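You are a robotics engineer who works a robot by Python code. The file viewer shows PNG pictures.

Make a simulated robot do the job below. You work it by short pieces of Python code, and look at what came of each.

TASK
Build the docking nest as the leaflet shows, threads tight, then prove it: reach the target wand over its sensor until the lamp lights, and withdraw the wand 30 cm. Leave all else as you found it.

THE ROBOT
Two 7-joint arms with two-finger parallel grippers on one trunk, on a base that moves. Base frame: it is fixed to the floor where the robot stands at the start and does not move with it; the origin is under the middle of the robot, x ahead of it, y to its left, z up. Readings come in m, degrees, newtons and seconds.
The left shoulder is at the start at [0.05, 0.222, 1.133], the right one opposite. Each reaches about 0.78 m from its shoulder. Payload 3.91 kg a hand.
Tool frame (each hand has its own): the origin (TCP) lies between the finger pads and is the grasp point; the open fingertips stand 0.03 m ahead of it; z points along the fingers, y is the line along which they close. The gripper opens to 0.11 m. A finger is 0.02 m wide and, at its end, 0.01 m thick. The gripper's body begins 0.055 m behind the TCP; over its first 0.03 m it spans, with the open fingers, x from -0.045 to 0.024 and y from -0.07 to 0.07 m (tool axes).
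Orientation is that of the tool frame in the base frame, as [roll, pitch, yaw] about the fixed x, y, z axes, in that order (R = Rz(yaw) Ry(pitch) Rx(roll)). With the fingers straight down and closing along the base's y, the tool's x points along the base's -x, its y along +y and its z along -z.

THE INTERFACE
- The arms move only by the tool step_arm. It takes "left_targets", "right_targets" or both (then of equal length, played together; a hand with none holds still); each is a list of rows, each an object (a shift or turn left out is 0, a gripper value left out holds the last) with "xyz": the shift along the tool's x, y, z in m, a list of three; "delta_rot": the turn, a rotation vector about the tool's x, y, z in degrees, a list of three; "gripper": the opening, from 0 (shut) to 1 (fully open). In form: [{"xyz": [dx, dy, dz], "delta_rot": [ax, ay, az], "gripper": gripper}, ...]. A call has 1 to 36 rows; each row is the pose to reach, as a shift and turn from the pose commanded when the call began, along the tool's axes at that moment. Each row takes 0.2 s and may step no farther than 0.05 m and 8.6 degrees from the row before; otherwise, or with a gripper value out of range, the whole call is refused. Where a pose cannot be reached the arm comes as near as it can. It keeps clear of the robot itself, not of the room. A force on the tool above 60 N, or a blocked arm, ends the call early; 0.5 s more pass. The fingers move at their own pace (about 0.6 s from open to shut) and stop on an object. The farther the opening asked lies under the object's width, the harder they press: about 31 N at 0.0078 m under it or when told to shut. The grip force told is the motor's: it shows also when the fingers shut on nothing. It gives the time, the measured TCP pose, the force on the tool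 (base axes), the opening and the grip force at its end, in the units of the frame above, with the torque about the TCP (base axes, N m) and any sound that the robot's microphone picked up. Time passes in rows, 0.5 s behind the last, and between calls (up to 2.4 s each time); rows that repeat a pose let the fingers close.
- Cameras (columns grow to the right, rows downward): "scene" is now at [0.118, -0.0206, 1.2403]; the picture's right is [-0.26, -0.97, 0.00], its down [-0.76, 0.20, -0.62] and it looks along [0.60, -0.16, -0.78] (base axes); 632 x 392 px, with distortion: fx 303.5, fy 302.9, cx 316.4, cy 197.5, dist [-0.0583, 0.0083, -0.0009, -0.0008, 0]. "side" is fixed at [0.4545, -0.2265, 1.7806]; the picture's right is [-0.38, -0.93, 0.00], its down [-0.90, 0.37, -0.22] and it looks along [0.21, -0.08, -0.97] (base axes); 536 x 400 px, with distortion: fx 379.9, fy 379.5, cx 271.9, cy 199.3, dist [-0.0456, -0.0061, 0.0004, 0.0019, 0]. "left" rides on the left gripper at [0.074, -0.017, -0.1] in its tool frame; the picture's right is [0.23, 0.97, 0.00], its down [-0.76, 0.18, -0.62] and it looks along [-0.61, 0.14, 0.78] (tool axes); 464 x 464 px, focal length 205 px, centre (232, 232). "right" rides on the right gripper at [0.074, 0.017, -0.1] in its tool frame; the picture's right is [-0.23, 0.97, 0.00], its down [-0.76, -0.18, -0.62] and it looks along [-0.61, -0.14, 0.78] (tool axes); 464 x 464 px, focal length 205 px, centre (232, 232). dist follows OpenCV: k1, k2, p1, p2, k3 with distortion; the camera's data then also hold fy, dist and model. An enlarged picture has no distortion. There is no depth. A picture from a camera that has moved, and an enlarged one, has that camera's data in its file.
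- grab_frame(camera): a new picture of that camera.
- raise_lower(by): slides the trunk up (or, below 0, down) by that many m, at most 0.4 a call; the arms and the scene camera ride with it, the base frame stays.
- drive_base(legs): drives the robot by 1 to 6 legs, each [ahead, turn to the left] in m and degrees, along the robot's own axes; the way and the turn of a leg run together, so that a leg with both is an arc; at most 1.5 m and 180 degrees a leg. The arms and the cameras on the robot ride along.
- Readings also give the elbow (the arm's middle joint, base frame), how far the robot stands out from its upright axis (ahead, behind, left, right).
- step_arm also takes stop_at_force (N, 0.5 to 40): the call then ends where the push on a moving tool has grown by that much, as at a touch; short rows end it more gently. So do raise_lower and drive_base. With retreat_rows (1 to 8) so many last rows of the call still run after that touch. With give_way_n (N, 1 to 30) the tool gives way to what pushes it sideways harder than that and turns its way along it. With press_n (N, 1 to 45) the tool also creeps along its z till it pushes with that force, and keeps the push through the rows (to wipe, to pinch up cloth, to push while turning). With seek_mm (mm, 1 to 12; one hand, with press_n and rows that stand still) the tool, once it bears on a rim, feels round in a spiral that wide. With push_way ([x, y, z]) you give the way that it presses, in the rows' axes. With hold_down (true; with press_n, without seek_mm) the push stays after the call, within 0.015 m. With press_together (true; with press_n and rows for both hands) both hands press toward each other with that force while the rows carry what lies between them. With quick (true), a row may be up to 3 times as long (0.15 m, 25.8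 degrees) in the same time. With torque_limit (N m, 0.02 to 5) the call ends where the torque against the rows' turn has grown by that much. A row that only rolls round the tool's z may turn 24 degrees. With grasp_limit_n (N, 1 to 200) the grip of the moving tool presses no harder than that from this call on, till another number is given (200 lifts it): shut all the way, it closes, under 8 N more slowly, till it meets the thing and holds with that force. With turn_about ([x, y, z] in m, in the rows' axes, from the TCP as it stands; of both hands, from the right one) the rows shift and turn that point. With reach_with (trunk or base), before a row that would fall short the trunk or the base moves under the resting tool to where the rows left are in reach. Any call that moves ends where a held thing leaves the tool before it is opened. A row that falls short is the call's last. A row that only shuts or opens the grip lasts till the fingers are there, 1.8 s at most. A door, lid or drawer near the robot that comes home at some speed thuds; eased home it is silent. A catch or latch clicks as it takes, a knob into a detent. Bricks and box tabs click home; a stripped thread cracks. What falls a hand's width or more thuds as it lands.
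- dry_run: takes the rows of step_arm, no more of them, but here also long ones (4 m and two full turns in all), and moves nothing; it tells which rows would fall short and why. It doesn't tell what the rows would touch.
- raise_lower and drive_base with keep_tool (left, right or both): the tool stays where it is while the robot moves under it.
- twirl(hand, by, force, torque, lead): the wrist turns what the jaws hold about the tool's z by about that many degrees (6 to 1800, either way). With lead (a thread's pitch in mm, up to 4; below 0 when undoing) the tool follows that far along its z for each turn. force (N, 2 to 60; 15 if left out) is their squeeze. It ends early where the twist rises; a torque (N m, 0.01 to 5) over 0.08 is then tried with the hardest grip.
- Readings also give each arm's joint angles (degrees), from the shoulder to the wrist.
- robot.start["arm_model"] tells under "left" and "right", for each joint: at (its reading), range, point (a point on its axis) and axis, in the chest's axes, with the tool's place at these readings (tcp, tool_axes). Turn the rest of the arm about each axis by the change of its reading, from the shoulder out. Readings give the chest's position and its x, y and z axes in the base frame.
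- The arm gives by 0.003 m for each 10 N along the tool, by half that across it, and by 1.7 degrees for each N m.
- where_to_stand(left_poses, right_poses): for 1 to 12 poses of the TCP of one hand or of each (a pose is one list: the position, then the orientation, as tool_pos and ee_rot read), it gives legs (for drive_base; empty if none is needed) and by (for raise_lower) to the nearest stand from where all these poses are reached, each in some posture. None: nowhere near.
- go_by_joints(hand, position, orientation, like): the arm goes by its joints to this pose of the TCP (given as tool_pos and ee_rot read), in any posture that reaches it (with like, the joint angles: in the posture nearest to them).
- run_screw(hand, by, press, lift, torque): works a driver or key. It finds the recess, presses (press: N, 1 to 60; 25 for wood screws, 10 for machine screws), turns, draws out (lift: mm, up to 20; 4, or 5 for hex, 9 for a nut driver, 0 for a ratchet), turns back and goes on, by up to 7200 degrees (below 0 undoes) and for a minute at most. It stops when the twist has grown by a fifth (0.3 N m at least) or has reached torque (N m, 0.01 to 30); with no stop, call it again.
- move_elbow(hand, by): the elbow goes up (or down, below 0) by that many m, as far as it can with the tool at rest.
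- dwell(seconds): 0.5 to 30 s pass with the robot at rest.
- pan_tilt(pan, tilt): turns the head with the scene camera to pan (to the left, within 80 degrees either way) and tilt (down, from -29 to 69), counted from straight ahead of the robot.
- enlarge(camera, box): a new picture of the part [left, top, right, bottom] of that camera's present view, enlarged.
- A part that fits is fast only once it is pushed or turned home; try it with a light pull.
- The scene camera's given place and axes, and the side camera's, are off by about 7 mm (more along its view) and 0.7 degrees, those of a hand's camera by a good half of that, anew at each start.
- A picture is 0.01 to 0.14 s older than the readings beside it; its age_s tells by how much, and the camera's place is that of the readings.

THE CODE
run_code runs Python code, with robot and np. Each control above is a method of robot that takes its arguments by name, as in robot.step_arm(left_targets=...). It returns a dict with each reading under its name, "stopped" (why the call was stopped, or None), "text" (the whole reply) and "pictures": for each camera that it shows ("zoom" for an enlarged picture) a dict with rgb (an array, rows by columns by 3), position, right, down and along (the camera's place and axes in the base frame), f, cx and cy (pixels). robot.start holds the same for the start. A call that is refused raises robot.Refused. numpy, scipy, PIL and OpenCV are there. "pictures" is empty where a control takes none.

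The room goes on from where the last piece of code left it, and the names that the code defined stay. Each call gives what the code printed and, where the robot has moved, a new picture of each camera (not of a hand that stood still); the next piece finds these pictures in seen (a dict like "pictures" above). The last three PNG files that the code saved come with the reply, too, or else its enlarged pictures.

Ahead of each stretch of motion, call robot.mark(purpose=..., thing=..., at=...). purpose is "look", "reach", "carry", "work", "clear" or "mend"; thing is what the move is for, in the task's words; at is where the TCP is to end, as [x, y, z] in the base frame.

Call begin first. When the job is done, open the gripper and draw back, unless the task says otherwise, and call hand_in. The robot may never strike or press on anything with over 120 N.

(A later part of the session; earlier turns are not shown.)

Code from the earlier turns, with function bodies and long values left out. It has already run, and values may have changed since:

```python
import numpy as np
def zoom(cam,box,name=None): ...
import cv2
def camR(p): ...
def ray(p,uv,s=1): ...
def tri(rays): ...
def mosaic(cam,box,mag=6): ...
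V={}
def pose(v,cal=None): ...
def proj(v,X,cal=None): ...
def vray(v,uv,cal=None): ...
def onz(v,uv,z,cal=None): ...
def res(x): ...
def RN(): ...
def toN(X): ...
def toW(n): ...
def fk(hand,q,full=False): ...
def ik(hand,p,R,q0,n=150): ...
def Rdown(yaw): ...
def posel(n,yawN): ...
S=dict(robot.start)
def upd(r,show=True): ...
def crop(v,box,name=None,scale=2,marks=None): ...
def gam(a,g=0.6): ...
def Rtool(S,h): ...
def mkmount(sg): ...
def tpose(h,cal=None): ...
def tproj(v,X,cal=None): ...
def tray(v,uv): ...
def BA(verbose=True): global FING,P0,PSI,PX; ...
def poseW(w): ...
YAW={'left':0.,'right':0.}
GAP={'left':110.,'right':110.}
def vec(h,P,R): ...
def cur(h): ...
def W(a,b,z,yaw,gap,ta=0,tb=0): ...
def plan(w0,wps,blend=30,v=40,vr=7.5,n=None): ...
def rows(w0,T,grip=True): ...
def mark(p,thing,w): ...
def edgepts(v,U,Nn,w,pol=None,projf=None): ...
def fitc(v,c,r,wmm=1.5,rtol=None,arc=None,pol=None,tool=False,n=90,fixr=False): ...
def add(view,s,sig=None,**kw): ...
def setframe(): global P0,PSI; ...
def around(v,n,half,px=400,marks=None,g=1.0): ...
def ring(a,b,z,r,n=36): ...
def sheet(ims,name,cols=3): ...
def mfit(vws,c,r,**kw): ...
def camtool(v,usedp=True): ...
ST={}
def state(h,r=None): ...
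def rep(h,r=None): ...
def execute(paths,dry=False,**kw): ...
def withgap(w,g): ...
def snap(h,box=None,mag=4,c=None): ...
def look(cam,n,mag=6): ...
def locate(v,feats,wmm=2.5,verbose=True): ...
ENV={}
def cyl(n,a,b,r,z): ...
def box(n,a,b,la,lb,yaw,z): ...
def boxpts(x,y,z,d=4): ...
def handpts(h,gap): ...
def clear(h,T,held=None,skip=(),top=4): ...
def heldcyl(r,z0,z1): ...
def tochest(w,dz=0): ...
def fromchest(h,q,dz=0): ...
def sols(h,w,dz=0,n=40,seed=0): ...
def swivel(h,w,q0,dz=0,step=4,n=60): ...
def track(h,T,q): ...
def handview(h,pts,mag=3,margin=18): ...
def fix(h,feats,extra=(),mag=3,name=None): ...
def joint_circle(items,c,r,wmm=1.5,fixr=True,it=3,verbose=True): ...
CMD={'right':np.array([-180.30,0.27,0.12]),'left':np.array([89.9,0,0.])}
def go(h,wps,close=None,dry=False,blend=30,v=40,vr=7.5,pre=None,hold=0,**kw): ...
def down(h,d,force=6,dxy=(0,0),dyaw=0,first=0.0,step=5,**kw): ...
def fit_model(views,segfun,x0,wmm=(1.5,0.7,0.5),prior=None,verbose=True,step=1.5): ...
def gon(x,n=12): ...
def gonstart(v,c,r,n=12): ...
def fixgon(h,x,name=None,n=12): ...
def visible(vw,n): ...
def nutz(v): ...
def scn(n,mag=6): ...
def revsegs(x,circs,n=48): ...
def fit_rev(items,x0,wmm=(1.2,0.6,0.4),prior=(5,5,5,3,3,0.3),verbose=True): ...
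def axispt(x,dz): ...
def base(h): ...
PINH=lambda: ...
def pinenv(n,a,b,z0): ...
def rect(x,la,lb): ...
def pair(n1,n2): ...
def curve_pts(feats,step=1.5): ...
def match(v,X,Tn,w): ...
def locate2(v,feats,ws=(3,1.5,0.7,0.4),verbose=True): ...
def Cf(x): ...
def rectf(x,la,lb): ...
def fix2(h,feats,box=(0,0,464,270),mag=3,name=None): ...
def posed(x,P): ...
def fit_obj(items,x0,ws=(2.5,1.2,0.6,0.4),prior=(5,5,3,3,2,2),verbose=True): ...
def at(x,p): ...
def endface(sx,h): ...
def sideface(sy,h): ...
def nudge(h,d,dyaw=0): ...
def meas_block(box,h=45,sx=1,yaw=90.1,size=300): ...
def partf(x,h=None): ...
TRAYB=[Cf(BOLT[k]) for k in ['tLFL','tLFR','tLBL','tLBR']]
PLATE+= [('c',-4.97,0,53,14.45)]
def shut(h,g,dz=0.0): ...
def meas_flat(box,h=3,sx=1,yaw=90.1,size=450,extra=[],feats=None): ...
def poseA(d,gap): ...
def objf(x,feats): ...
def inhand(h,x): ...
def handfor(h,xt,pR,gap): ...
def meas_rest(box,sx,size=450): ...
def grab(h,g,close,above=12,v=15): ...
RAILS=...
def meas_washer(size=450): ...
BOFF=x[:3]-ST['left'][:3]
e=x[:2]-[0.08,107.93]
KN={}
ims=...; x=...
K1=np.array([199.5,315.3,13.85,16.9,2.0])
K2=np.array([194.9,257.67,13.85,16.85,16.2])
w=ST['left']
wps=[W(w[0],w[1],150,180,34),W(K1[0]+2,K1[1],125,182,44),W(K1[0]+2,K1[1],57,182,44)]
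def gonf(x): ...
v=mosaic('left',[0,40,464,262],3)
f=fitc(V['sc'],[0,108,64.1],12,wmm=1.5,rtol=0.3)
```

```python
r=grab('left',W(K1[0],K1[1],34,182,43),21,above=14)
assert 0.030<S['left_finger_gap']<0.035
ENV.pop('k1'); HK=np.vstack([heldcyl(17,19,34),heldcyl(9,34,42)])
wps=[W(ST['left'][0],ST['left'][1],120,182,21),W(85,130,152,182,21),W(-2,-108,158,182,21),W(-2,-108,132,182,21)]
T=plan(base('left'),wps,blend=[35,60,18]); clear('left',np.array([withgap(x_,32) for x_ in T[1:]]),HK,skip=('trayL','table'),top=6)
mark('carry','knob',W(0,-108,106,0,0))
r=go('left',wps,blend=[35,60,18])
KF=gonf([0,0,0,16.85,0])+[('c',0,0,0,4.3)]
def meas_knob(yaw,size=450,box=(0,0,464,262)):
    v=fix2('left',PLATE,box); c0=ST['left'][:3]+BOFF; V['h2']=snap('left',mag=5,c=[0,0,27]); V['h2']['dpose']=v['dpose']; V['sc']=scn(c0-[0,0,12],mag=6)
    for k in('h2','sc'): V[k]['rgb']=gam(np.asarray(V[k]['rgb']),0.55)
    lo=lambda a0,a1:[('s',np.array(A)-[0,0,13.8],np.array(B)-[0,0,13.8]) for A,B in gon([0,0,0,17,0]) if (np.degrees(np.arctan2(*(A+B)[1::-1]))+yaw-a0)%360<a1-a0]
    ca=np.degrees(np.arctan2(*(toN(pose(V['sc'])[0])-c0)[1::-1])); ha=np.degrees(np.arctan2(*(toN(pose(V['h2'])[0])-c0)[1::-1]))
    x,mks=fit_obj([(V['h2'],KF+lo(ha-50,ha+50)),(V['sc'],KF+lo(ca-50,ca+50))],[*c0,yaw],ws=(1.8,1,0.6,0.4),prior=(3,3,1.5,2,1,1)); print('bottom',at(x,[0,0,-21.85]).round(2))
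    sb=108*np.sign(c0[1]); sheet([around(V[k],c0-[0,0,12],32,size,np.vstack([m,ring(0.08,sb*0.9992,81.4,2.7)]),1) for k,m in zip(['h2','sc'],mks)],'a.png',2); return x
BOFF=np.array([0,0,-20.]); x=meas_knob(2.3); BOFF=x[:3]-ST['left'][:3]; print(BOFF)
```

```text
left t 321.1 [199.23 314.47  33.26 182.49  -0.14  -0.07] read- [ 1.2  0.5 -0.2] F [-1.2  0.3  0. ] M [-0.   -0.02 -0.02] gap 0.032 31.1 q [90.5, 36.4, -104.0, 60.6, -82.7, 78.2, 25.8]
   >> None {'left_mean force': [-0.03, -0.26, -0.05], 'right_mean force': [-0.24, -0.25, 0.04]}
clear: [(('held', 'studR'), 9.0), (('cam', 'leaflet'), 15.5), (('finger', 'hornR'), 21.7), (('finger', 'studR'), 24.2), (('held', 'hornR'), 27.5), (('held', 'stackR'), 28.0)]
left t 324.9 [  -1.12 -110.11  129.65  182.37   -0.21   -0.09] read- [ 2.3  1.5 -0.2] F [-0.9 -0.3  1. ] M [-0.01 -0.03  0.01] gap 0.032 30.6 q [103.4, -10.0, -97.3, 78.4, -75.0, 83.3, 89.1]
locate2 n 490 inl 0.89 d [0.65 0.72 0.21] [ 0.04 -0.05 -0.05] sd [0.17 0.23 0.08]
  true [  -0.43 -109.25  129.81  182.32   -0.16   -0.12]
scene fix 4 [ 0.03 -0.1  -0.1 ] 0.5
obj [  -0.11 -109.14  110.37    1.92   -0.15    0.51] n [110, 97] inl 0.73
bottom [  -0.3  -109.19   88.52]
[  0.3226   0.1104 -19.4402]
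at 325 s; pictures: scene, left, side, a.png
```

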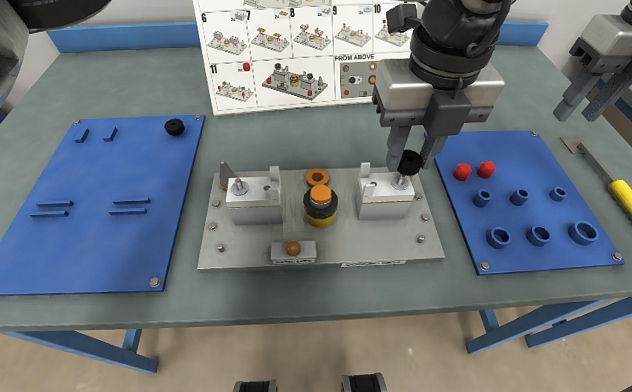

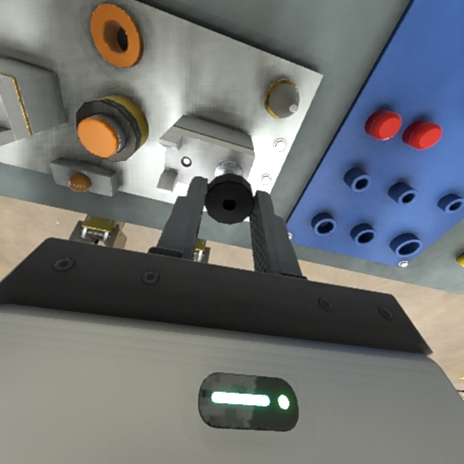

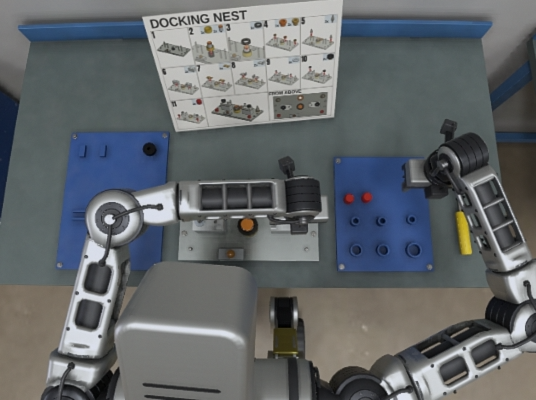

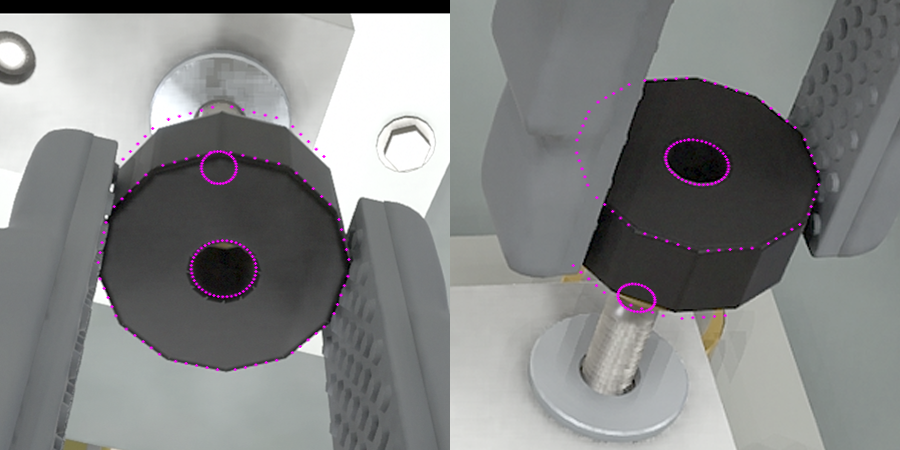

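```python
def meas_knob(yaw,size=450,box=(0,0,464,262)):
    v=fix2('left',PLATE,box); c0=ST['left'][:3]+BOFF; V['h2']=snap('left',mag=5,c=[0,0,27]); V['h2']['dpose']=v['dpose']; V['sc']=scn(c0-[0,0,12],mag=6)
    for k in('h2','sc'): V[k]['rgb']=gam(np.asarray(V[k]['rgb']),0.55)
    lo=lambda a0,a1:[('s',np.array(A)-[0,0,11.8],np.array(B)-[0,0,11.8]) for A,B in gon([0,0,0,16.9,0]) if (np.degrees(np.arctan2(*(A+B)[1::-1]))+yaw-a0)%360<a1-a0]
    ca=np.degrees(np.arctan2(*(toN(pose(V['sc'])[0])-c0)[1::-1])); ha=np.degrees(np.arctan2(*(toN(pose(V['h2'])[0])-c0)[1::-1]))
    x,mks=fit_obj([(V['h2'],KF+lo(ha-50,ha+50)),(V['sc'],KF+lo(ca-50,ca+50))],[*c0,yaw],ws=(1.8,1,0.6,0.4),prior=(3,3,1.5,2,1,1)); print('bottom',at(x,[0,0,-21.85]).round(2))
    sb=108*np.sign(c0[1]); sheet([around(V[k],c0-[0,0,12],32,size,np.vstack([m,ring(0.08,sb*0.9992,81.4,2.7)]),1) for k,m in zip(['h2','sc'],mks)],'a.png',2); return x
nudge('left',(-0.1,1.1,-4.3))
x=meas_knob(2.0,300); e=x[:2]-[0.08,-107.9]; print(e)
if np.hypot(*e)<0.9:
    r=down('left',x[2]-86+1,5,dxy=(-e*0.7 if np.hypot(*e)>0.45 else (0,0)),step=3); x=meas_knob(2.0,400)
```

```text
left t 325.5 [  -0.05 -107.7   125.4   182.34   -0.07   -0.17] read- [1.1 0.2 0.6] F [-0.5  0.6 -0.2] M [0.01 0.   0.  ] gap 0.032 31.0 q [103.1, -9.8, -97.7, 78.9, -75.4, 82.8, 89.2]
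locate2 n 481 inl 0.9 d [ 0.12 -0.13  0.15] [-0.01  0.04  0.02] sd [0.17 0.21 0.08]
  true [   0.02 -107.9   125.59  182.36   -0.1    -0.14]
scene fix 4 [ 0.   -0.01 -0.06] 0.5
obj [   0.26 -107.8   106.01    1.76   -0.07    0.62] n [123, 90] inl 0.78
bottom [   0.02 -107.83   84.16]
[0.1815 0.1005]
left t 327.8 [  -1.9  -109.24  110.2   182.49   -0.18   -0.05] read- [ 3.3  1.1 -0.3] F [-0.1 -0.  -0.7] M [-0.03  0.01  0.  ] gap 0.032 30.7 q [101.6, -10.0, -99.0, 79.0, -76.5, 81.4, 89.5]
   >> stopped in row 8 (left hand): the force on the tool changed by as much as was asked; the commanded pose now lies on the row's line, as far along as the tool got {'stopped in row 8 (left hand)': "the force on the tool changed by as much as was asked; the commanded pose now lies on the row's line, as far along as the tool got"}
locate2 n 468 inl 0.85 d [1.94 1.11 0.11] [-0.01 -0.02 -0.14] sd [0.15 0.2  0.08]
  true [   0.03 -107.95  110.28  182.35   -0.18   -0.07]
scene fix 4 [ 0.07 -0.08 -0.18] 0.5
obj [   0.28 -107.86   90.76    1.8    -0.38    0.62] n [124, 91] inl 0.77
bottom [   0.05 -108.01   68.91]
at 328 s; pictures: scene, left, side, a.png
```

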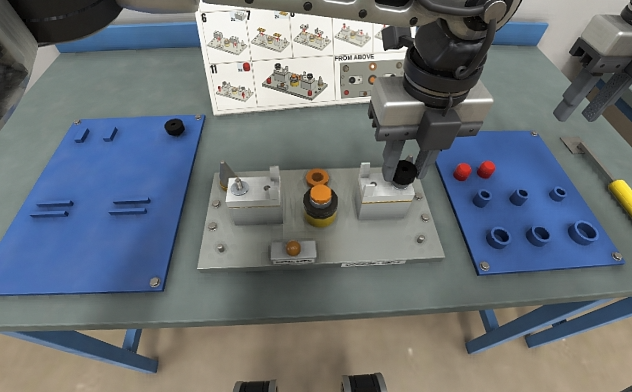

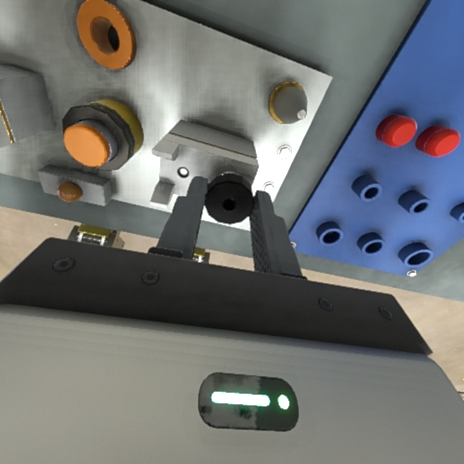

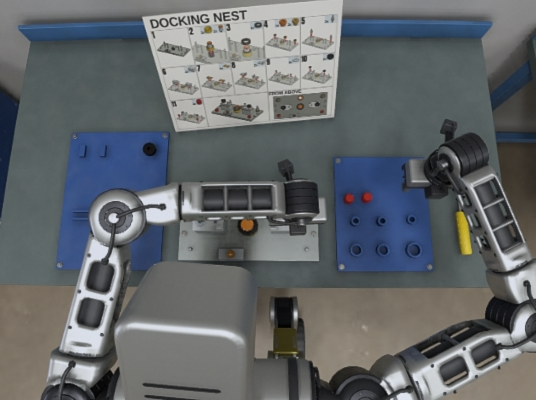

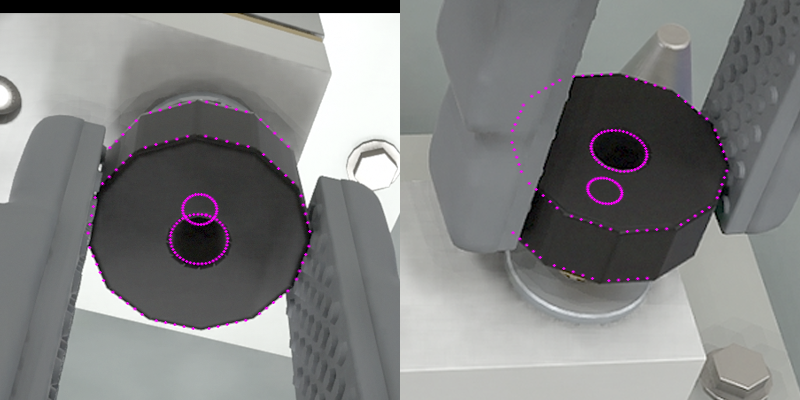

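```python
mark('work','knob',W(0,-108,105,0,0))
def twirl(h,**kw):
    q0=S[h+'_joint angles'][6]; r=robot.twirl(hand=h,**kw); upd(r,False); YAW[h]+=(S[h+'_joint angles'][6]-q0)*(1 if h=='left' else -1); GAP[h]=S[h+'_finger_gap']*1000; state(h); CMD[h]=ST[h][3:6].copy(); rep(h,r); return r
r=twirl('left',by=1800,force=15,torque=0.6,lead=1.25)
BOFF=np.array([0,0,86-ST['left'][2]]); x=meas_knob((ST['left'][3])%30,450)
```

```text
left t 387.4 [  -0.91 -108.24  105.19  -57.98   -0.66    0.56] read- [1.5 0.4 0.3] F [ 0.2 -0.4 -0.5] M [ 0.01  0.01 -0.01] gap 0.0493 0.0 q [92.6, -9.0, -90.3, 79.2, -86.9, 89.1, -149.9]
   >> None {'left_mean force': [-0.03, 0.11, -0.07], 'right_mean force': [0.13, 0.06, -0.02], 'fingers rolled': 1140.0, 'strokes': 7}
locate2 n 318 inl 0.91 d [0.81 0.87 0.26] [-0.05 -0.09  0.01] sd [0.12 0.17 0.09]
  true [   0.07 -107.38  105.55  -57.97   -0.67    0.46]
scene fix 3 [ 0.   -0.01 -0.11] 0.4
obj [  -0.17 -107.71   87.11    1.47   -0.52    0.28] n [126, 114] inl 0.75
bottom [  -0.28 -107.9    65.26]
at 387 s; pictures: scene, left, side, a.png
```

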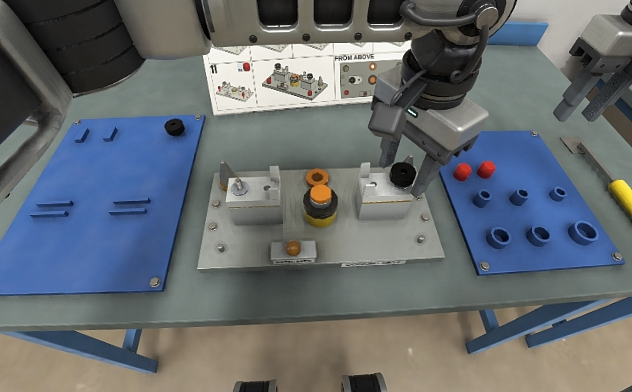

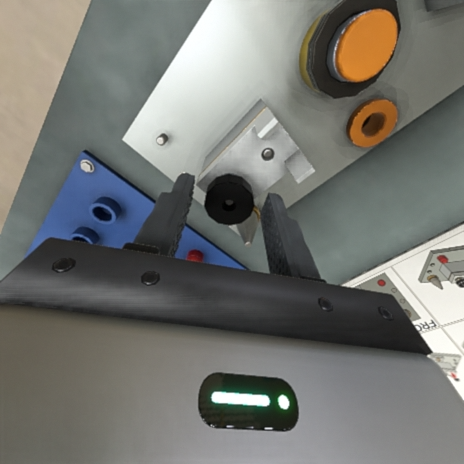

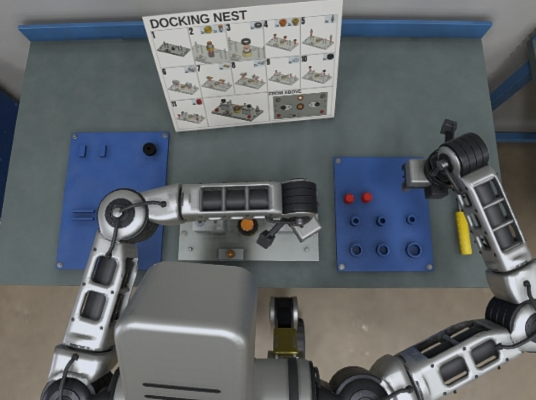

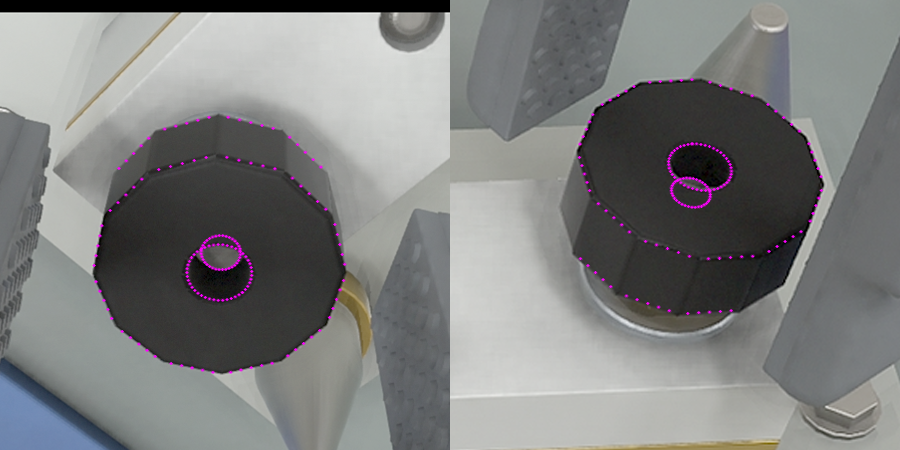

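```python
r=twirl('left',by=900,force=15,torque=0.6,lead=1.25)
BOFF=np.array([0,0,86-ST['left'][2]]); x=meas_knob((ST['left'][3])%30,450)
```

```text
left t 420.2 [  -0.26 -109.49  103.49  -28.16   -0.29    0.47] read- [0.1 1.2 1.7] F [-0.1 -0.   0.7] M [ 0.02 -0.01  0.02] gap 0.0503 0.0 q [92.8, -9.3, -90.9, 79.0, -86.6, 88.9, -120.0]
   >> it turns too hard, or the strokes slip, at about 0.34 N m {'left_mean force': [0.22, 0.12, 0.22], 'right_mean force': [0.11, -0.15, -0.04], 'fingers rolled': 320.0, 'strokes': 4}
locate2 n 447 inl 0.93 d [0.03 1.78 0.6 ] [ 0.02 -0.06  0.03] sd [0.13 0.18 0.07]
  true [  -0.14 -107.61  104.14  -28.13   -0.25    0.42]
scene fix 4 [ 0.   -0.01 -0.1 ] 0.5
obj [  -0.08 -107.9    86.03   -0.33   -0.02    0.67] n [126, 111] inl 0.8
bottom [  -0.34 -107.91   64.19]
at 420 s; pictures: scene, left, side, a.png
```

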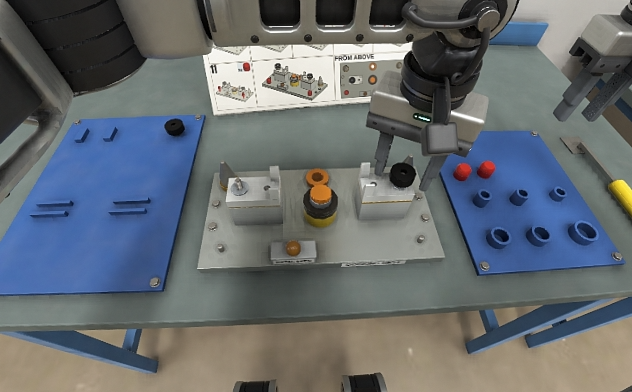

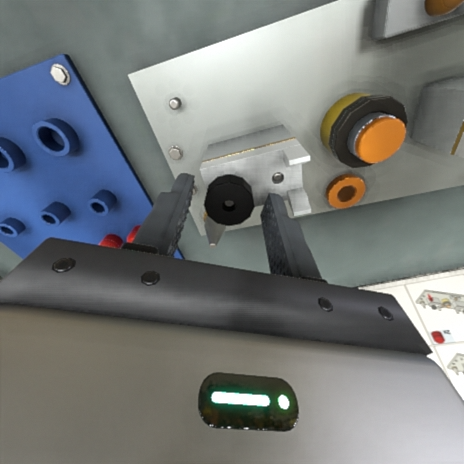

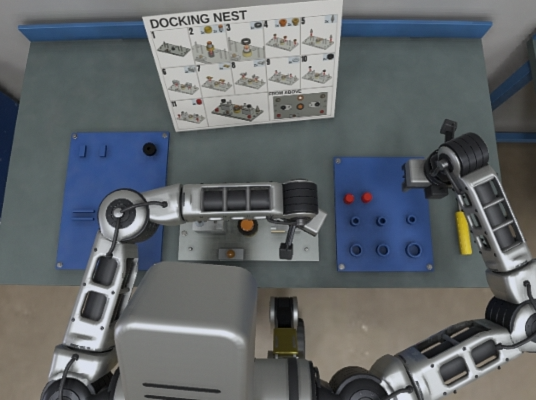

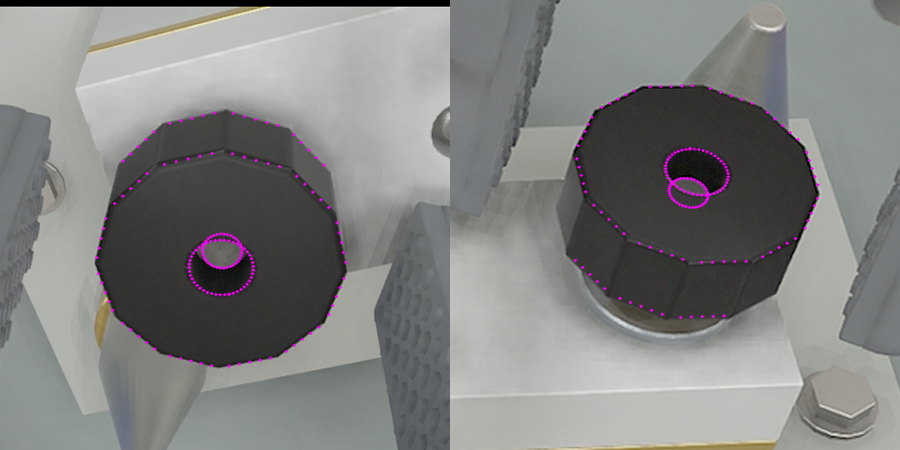

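```python
def snug(h,gap,dyaw,dxy=(0,0),deg=24,lim=0.6):
    w0=base(h); w=w0+[dxy[0],dxy[1],0,dyaw,0,0,0]; r=execute({h:(w0,np.array([withgap(w,gap+5),withgap(w,gap-12)]))}); CMD[h]=w[3:6].copy()
    r=robot.step_arm(**{h+'_targets':[{'delta_rot':[0,0,float(a)]} for a in np.arange(2,deg+.1,2)]},torque_limit=lim); upd(r,False); state(h,r); CMD[h]=ST[h][3:6].copy(); YAW[h]=ST[h][3]; rep(h,r)
snug('left',33,-2.0,(0.2,-0.3),deg=16)
BOFF=np.array([0,0,86-ST['left'][2]]); x=meas_knob(-3,450)
```

```text
left t 420.9 [   1.   -107.89  104.83  -29.94   -0.23    0.52] read- [-1.  -0.5  0.5] F [ 0.3  3.3 -0.1] M [0.01 0.05 0.13] gap 0.0322 31.4 q [92.8, -9.4, -90.9, 78.8, -86.6, 89.0, -121.8]
left t 422.9 [   0.94 -107.9   103.52  -45.68   -0.02    0.71] read- [-0.9 -0.5  1.8] F [-3.5  3.3 -0.4] M [-0.03  0.04  0.29] gap 0.0322 31.3 q [92.6, -9.6, -90.7, 78.3, -86.6, 89.5, -137.9]
locate2 n 394 inl 0.91 d [-0.98  0.24  0.52] [-0.03 -0.06  0.07] sd [0.12 0.18 0.08]
  true [   0.12 -107.6   104.11  -45.61   -0.03    0.65]
scene fix 4 [ 0.03 -0.13 -0.18] 1.3
obj [  -0.16 -107.69   86.25   -6.37   -0.33   -0.17] n [110, 98] inl 0.66
bottom [  -0.1  -107.82   64.4 ]
at 423 s; pictures: scene, left, side, a.png
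```

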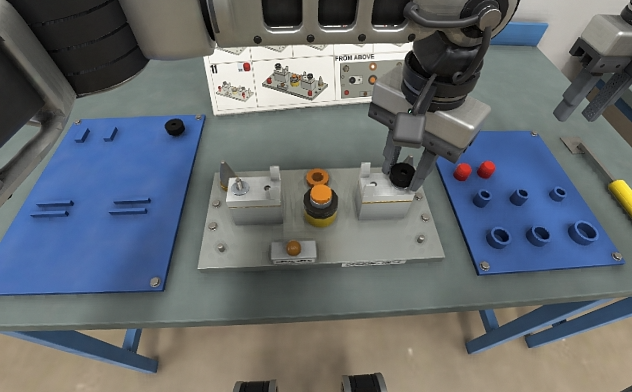

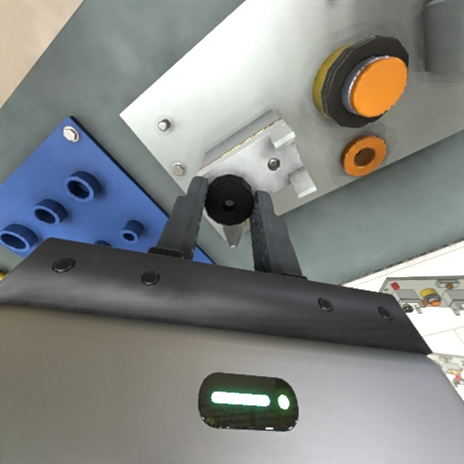

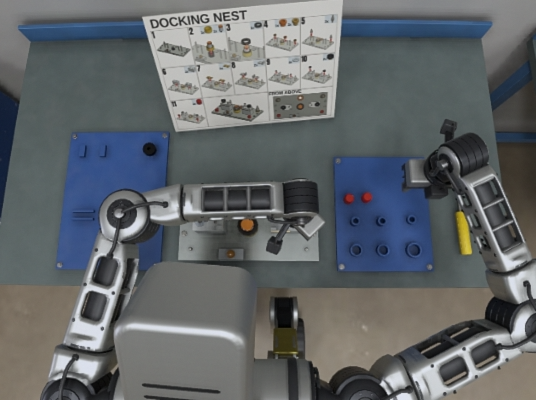

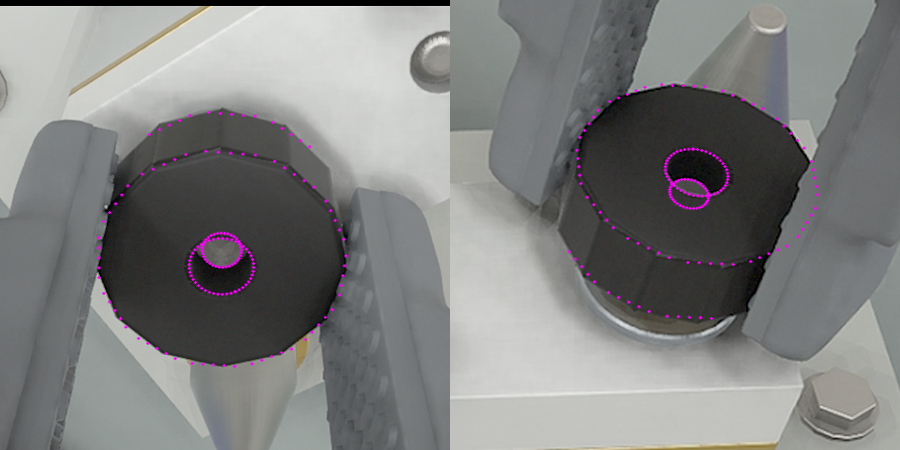

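```python
x=meas_knob(-15,450); print(S['left_moment'])
```

```text
locate2 n 395 inl 0.91 d [-0.97  0.26  0.51] [-0.03 -0.05  0.07] sd [0.12 0.18 0.08]
  true [   0.13 -107.59  104.1   -45.61   -0.03    0.65]
obj [  -0.11 -107.69   86.08  -16.71   -0.29    0.76] n [125, 112] inl 0.76
bottom [  -0.4  -107.8    64.23]
[-0.01, 0.05, 0.29]
at 423 s; pictures: a.png
```

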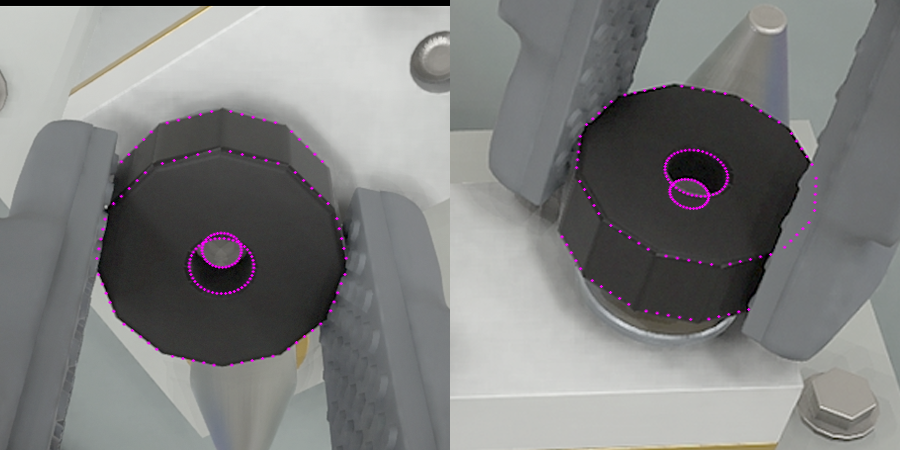

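```python
def turn(h,deg,lim,step=2):
    y0=ST[h][3]; r=robot.step_arm(**{h+'_targets':[{'delta_rot':[0,0,float(a)]} for a in np.arange(step,deg+.1,step)]},torque_limit=lim); upd(r,False); YAW[h]=y0-deg/2; state(h,r); CMD[h]=ST[h][3:6].copy(); YAW[h]=ST[h][3]; rep(h,r)
turn('left',28,0.3)
x=meas_knob((ST['left'][3]-1)%30,450)
```

```text
left t 426.1 [   1.27 -109.22  103.91  -70.65   -0.02    0.28] read- [ 0.2  0.9 -1.4] F [0.7 0.9 0.1] M [ 0.05 -0.02 -0.14] gap 0.0322 30.9 q [92.4, -9.6, -90.5, 78.6, -87.2, 89.6, -162.6]
   >> stopped in row 14 (left hand): the torque grew by the amount asked; the commanded pose is now the measured one {'stopped in row 14 (left hand)': 'the torque grew by the amount asked; the commanded pose is now the measured one'}
locate2 n 289 inl 0.85 d [-1.17  1.17  0.29] [ 0.02 -0.06 -0.04] sd [0.12 0.15 0.1 ]
  true [   0.14 -107.99  104.18  -70.69    0.03    0.24]
scene fix 4 [ 0.    0.03 -0.12] 0.6
obj [  -0.21 -107.63   85.93   21.56   -0.77   -0.33] n [124, 95] inl 0.76
bottom [  -0.08 -107.93   64.08]
at 426 s; pictures: scene, left, side, a.png
```

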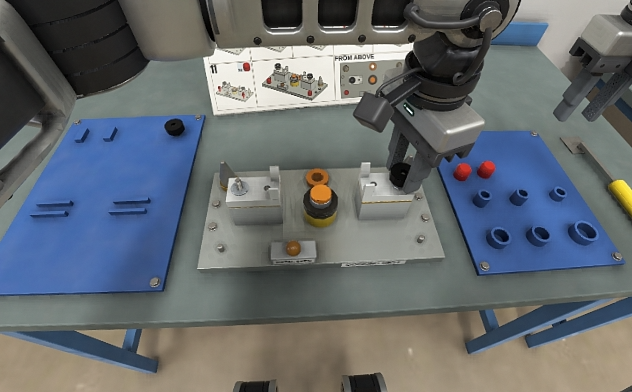

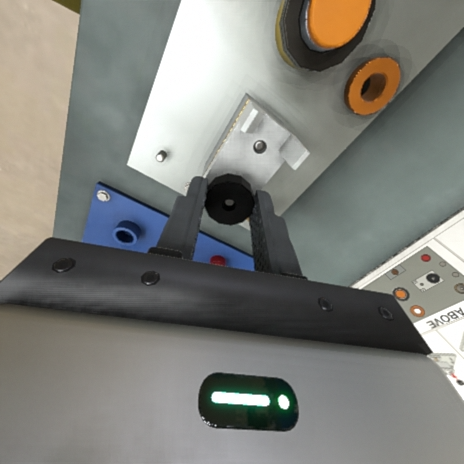

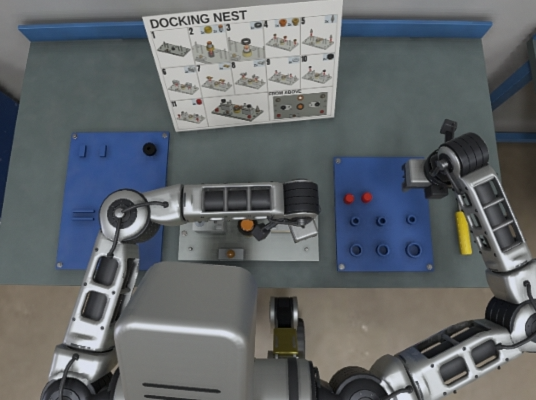

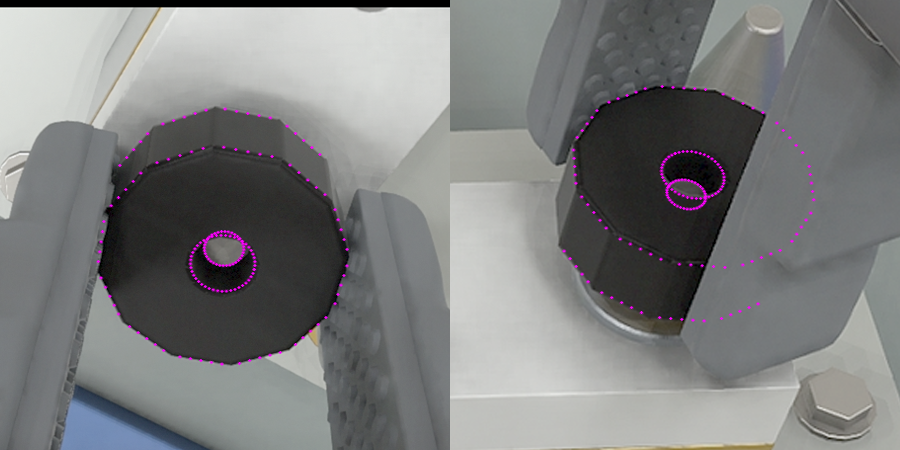

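```python
cyl('knobR',0,-108,17,86); w=ST['left']; w[6]=GAP['left']=21; CMD['left']=np.array([w[3],0.05,0.25])
wps=[W(w[0],w[1],128,w[3],44),W(w[0]+3,w[1]+3,160,w[3]+18,44),W(K2[0]+1,K2[1]-1,130,40,44),W(K2[0]+1,K2[1]-1,57,46.2,44)]
clear('left',plan(withgap(w,44),wps,blend=[10,25,35]),skip=('stackR',),top=6)
mark('reach','knob',W(K2[0],K2[1],33,0,0))
r=go('left',wps,pre=44,blend=[10,25,35])
v=mosaic('left',[60,0,464,262],3); v['rgb']=gam(v['rgb'],0.6); ST['left']=locate2(v,gonf(K2)+TRAYB+RAILS+PLATE); print(ST['left'])
sheet([around(v,K2[:3],35,400,curve_pts(gonf(K2))[0],0.8)],'a.png',1)
```

```text
clear: [(('body', 'leaflet'), -7.4), (('finger', 'knobR'), 4.9), (('finger', 'k2'), 13.5), (('finger', 'studR'), 18.4), (('finger', 'hornR'), 23.0), (('finger', 'dowR'), 32.8)]
left t 430.8 [193.51 258.29  56.41  46.4   -0.16   0.31] read- [ 0.4 -0.2  0.7] F [-1.  -0.4  0. ] M [ 0.01 -0.03  0.  ] gap 0.0442 0.1 q [87.2, 33.4, -92.3, 65.6, -90.3, 85.7, -101.4]
locate2 n 297 inl 0.99 d [0.08 0.12 0.76] [0.04 0.07 0.04] sd [0.19 0.11 0.1 ]
[193.4164 258.4528  57.1321  46.4395  -0.1469   0.3807  44.    ]
at 431 s; pictures: scene, left, side, a.png
```

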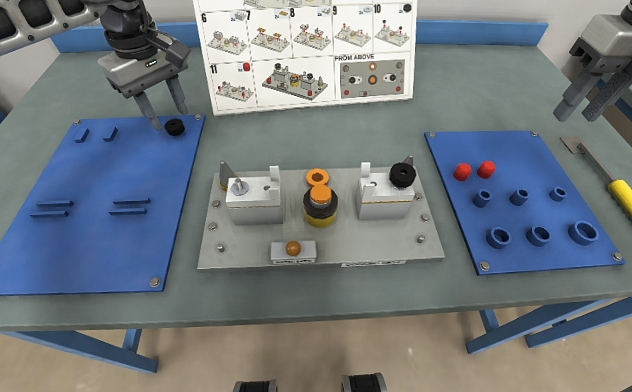

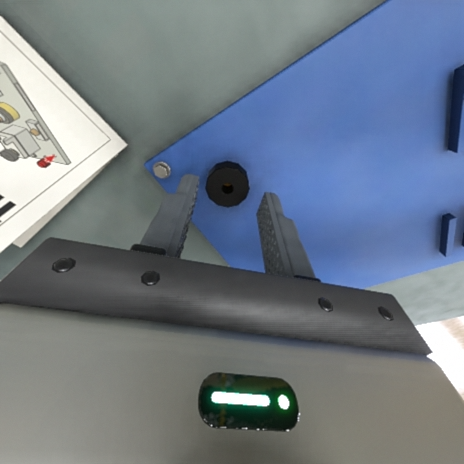

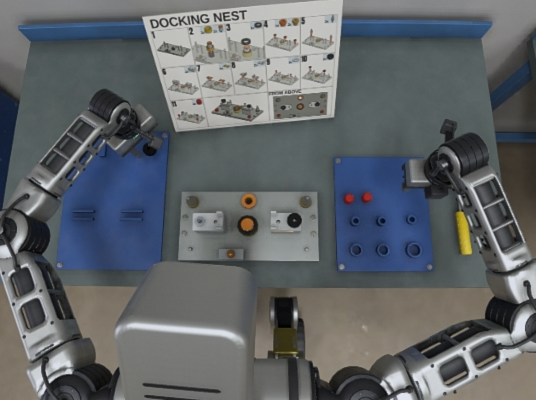

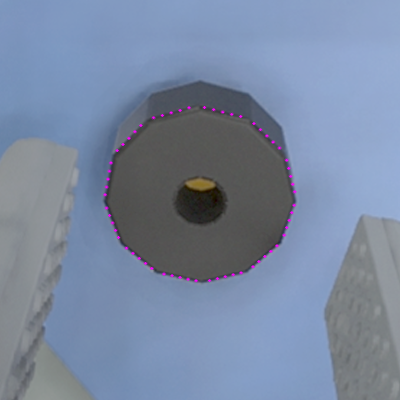

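```python
a=np.asarray(robot.start['pictures']['side']['rgb'],np.float32).mean(2)[5:125,190:345]; b=np.asarray(robot.grab_frame(camera='side')['pictures']['side']['rgb'],np.float32).mean(2)[5:125,190:345]
print('leaflet shift px',cv2.phaseCorrelate(a,b))
box('leaflet',290,-11,40,420,5.5,50); box('leaflet2',325,-8,40,420,5.5,130); box('leaflet3',370,-4,40,420,5.5,280)
r=grab('left',W(K2[0],K2[1],34,46.2,43),21,above=14)
assert 0.030<S['left_finger_gap']<0.035
ENV.pop('k2')
wps=[W(ST['left'][0]-3,ST['left'][1],125,50,21),W(-2,108,160,76.2,21),W(-2,108,132,76.2,21)]
T=plan(base('left'),wps,blend=[35,20]); clear('left',np.array([withgap(x_,32) for x_ in T[1:]]),HK,skip=('trayL','table'),top=6)
mark('carry','knob',W(0,108,106,0,0))
r=go('left',wps,blend=[35,20])
BOFF=np.array([0,0,-20.]); x=meas_knob(16.3); BOFF=x[:3]-ST['left'][:3]; print(BOFF)
```

```text
leaflet shift px ((0.0013173592135018453, -0.006378560018752921), 0.9996800351639589)
left t 432.3 [195.59 256.13  31.75  46.39  -0.28   0.33] read- [0.3 0.7 1.7] F [-0.3  0.2 -0.5] M [-0.02  0.    0.01] gap 0.0316 31.3 q [84.8, 32.3, -92.8, 63.9, -91.2, 83.2, -102.0]
   >> None {'left_mean force': [-0.05, -0.31, -0.06], 'right_mean force': [-0.23, 0.17, -0.05]}
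clear: [(('held', 'studL'), 9.0), (('finger', 'studL'), 23.3), (('held', 'hornL'), 27.8), (('held', 'stackL'), 28.0), (('finger', 'hornL'), 30.5), (('body', 'leaflet2'), 30.9)]
left t 435.0 [ -4.23 107.53 132.3   76.47   0.16   0.27] read- [ 0.8 -0.4 -0.2] F [-0.9  0.8 -0.4] M [ 0.02 -0.01  0.02] gap 0.0316 31.3 q [98.4, 32.2, -91.4, 115.2, -82.2, 90.0, -20.7]
locate2 n 310 inl 0.9 d [ 0.36 -0.76  0.15] [-0.03 -0.07  0.11] sd [0.14 0.19 0.16]
  true [ -3.86 106.76 132.45  76.58   0.16   0.19]
scene fix 4 [ 0.08 -0.06 -0.21] 0.6
obj [ -3.71 107.28 113.28  15.81   1.24   0.38] n [120, 63] inl 0.68
bottom [ -3.86 107.75  91.43]
[  0.1503   0.516  -19.1726]
at 435 s; pictures: scene, left, side, a.png
```

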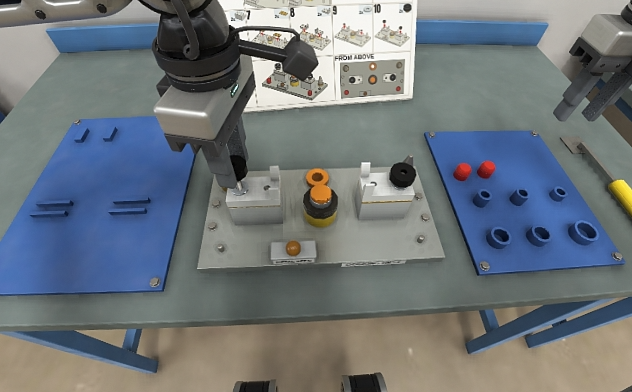

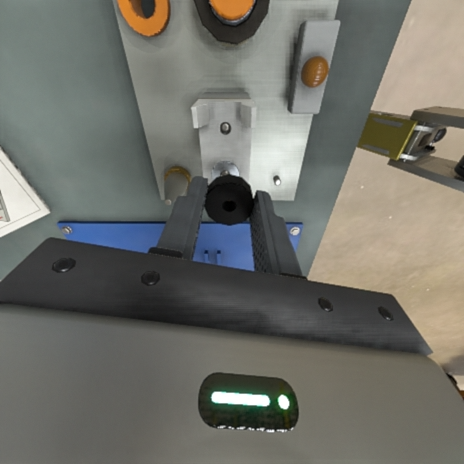

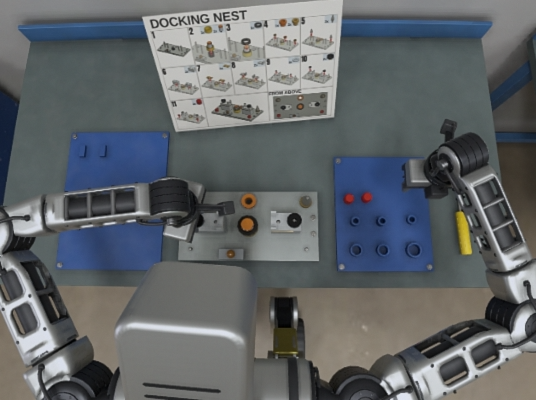

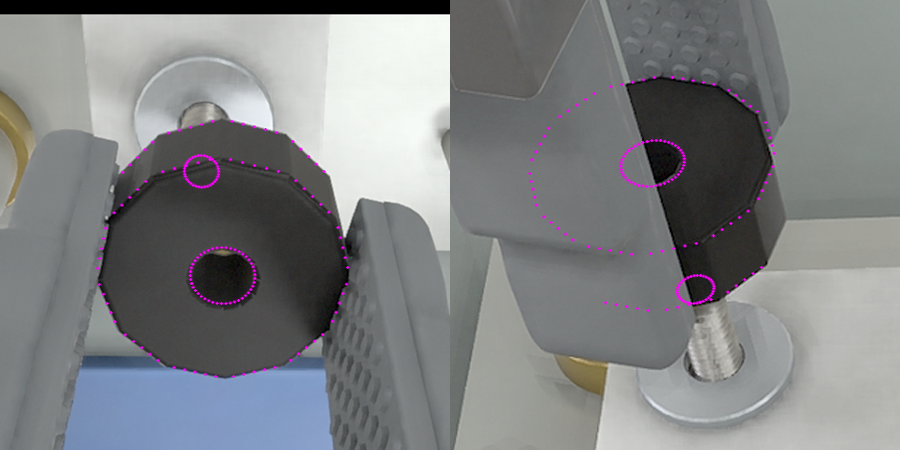

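```python
nudge('left',(3.4,0.5,-6.8))
x=meas_knob(16.0,300); e=(x[:2]+at(x,[0,0,-21.85])[:2])/2-[0.08,107.93]; print(e)
if np.hypot(*e)<0.9:
    r=down('left',x[2]-86+1,5,dxy=(-e*0.7 if np.hypot(*e)>0.45 else (0,0)),step=3); x=meas_knob(16.0,400)
```

```text
left t 435.6 [  1.47 106.46 123.83  76.37   0.18   0.15] read- [0.3 1.1 1.1] F [ 0.3 -0.4 -0.1] M [-0.05 -0.01  0.01] gap 0.0316 31.0 q [97.5, 32.0, -92.0, 114.2, -83.2, 89.5, -21.4]
locate2 n 293 inl 0.89 d [-0.29 -0.02  1.19] [-0.01  0.01  0.16] sd [0.14 0.18 0.16]
  true [  0.98 106.42 125.01  76.52   0.17   0.16]
scene fix 4 [ 0.06 -0.03 -0.25] 0.6
obj [  1.06 107.35 105.75  16.01  -0.18  -0.26] n [125, 64] inl 0.58
bottom [  1.16 107.28  83.9 ]
[ 1.0272 -0.6164]
at 436 s; pictures: scene, left, side, a.png
```

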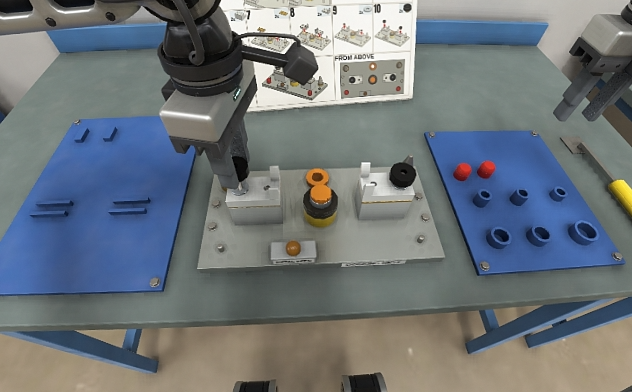

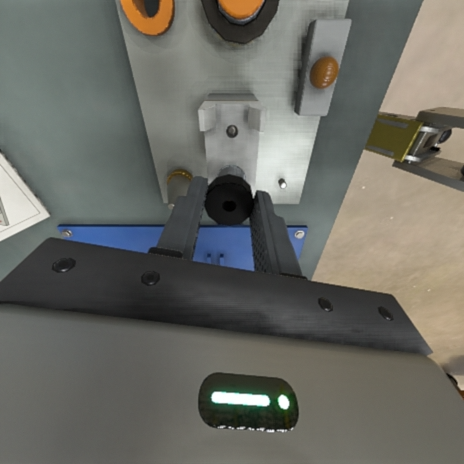

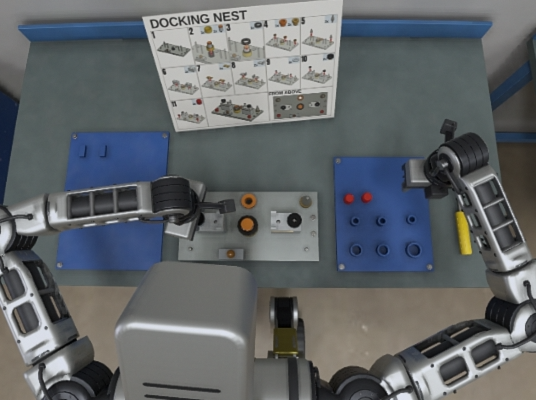

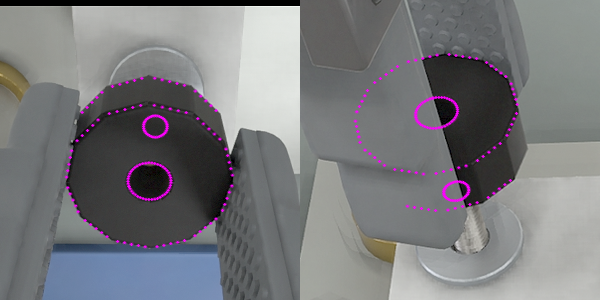

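```python
import inspect
mark('carry','knob',np.array([0.08,107.2,110.0]))
nudge('left',(-1.0,0.6,0)); x=meas_knob(16.0); print(x)
```

```text
left t 436.1 [  0.11 108.92 125.53  76.45   0.18   0.08] read- [ 0.3 -1.  -0.4] F [ 0.3  0.4 -0.7] M [-0.03 -0.01 -0.02] gap 0.0316 31.1 q [97.5, 32.2, -92.0, 114.6, -83.3, 89.4, -21.3]
locate2 n 306 inl 0.85 d [-0.17 -1.4  -0.59] [-0.01  0.04  0.09] sd [0.15 0.18 0.16]
  true [ -0.23 107.48 124.91  76.55   0.15   0.11]
scene fix 4 [ 0.07 -0.02 -0.25] 0.6
obj [  0.06 108.11 105.76  16.42   0.62   0.87] n [121, 63] inl 0.61
bottom [ -0.28 108.35  83.91]
[  0.0559 108.1114 105.757   16.422    0.6248   0.8689]
at 436 s; pictures: scene, side, a.png
```

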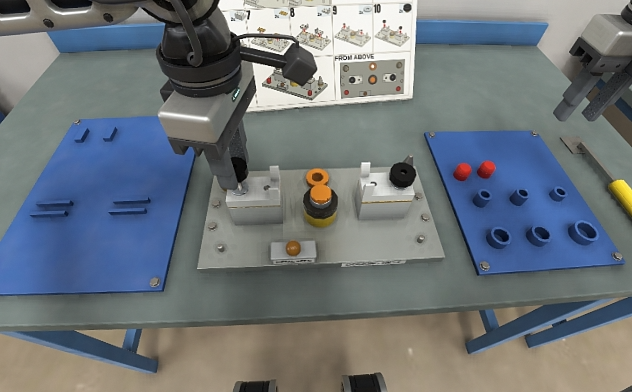

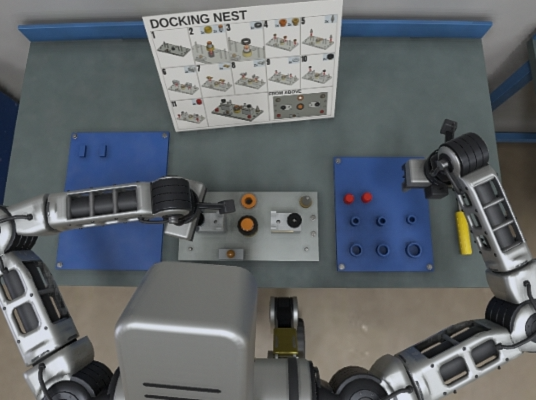

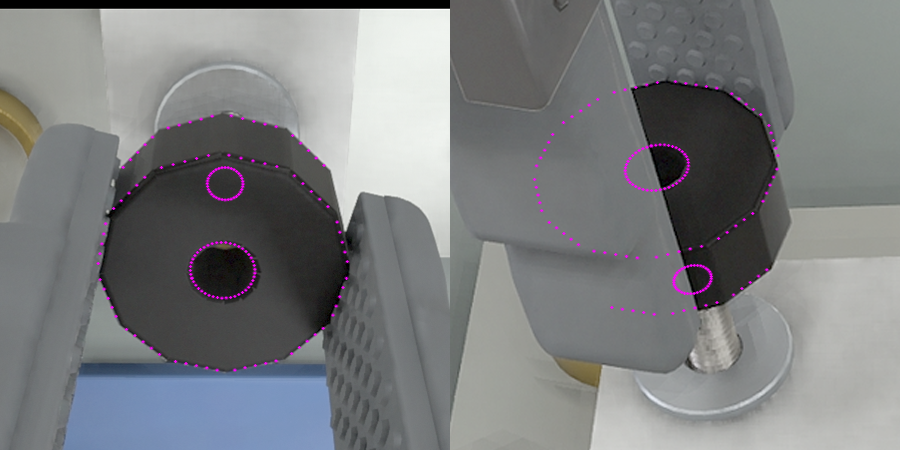

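```python
r=down('left',x[2]-86+1,5,step=3); print(r['stopped'], r['text'][-400:]); print('knob top',ST['left'][2]-19.2)
```

```text
left t 437.9 [  0.06 108.24 111.07  76.47   0.14   0.3 ] read- [ 0.2 -1.1  1.6] F [-3.2  0.4 -1.4] M [ 0.02  0.06 -0.03] gap 0.0316 30.8 q [96.1, 32.0, -92.9, 114.4, -84.8, 88.5, -21.4]
   >> stopped in row 7 (left hand): the force on the tool changed by as much as was asked; the commanded pose now lies on the row's line, as far along as the tool got {'stopped in row 7 (left hand)': "the force on the tool changed by as much as was asked; the commanded pose now lies on the row's line, as far along as the tool got"}
stopped in row 7 (left hand): the force on the tool changed by as much as was asked; the commanded pose now lies on the row's line, as far along as the tool got ot x, y, heading: [0.2731, -0.0499, -22.9]
stands out: [0.535, 0.293, 0.42, 0.557]
chest position: [0.275, -0.0552, 1.1465]
chest axes: [[0.9219, -0.3875, 0.0003], [0.3875, 0.9219, 0.0], [-0.0003, 0.0002, 1.0]]
head pan, tilt: [-3.9, 54.1]
stopped in row 7 (left hand): the force on the tool changed by as much as was asked; the commanded pose now lies on the row's line, as far along as the tool got
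knob top 91.87412225821966
at 438 s; pictures: scene, left, side
```

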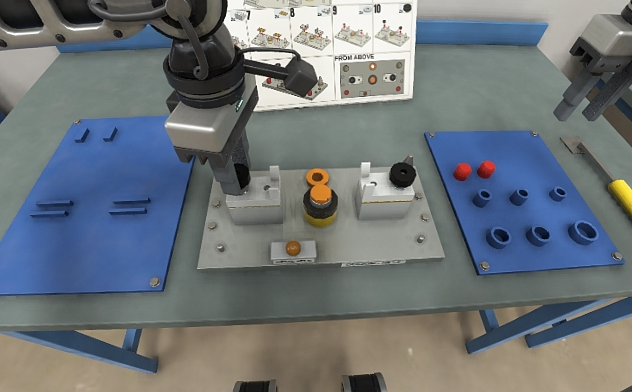

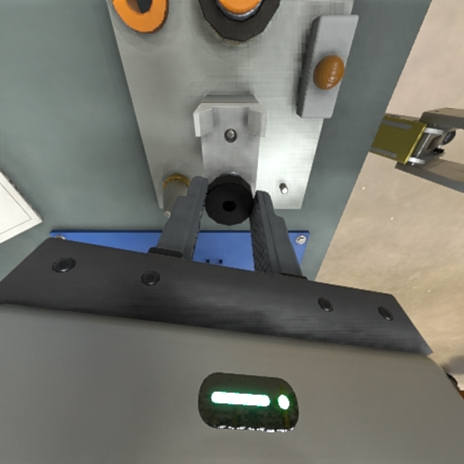

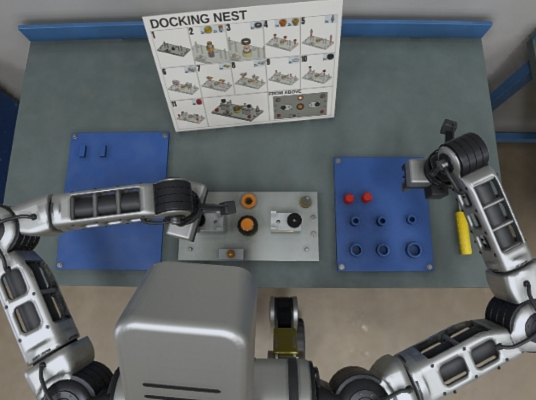

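```python
x=meas_knob(16.0); print(x)
```

```text
locate2 n 261 inl 0.81 d [ 0.43 -1.43  1.35] [0.02 0.06 0.03] sd [0.15 0.17 0.15]
  true [  0.35 106.8  112.42  76.5    0.13   0.36]
scene fix 4 [ 0.09 -0.03 -0.28] 0.5
obj [  0.41 107.35  93.3   15.93   0.98   0.05] n [124, 62] inl 0.7
bottom [  0.39 107.73  71.45]
[  0.4053 107.3517  93.3017  15.9337   0.9842   0.0514]
at 438 s; pictures: a.png
```

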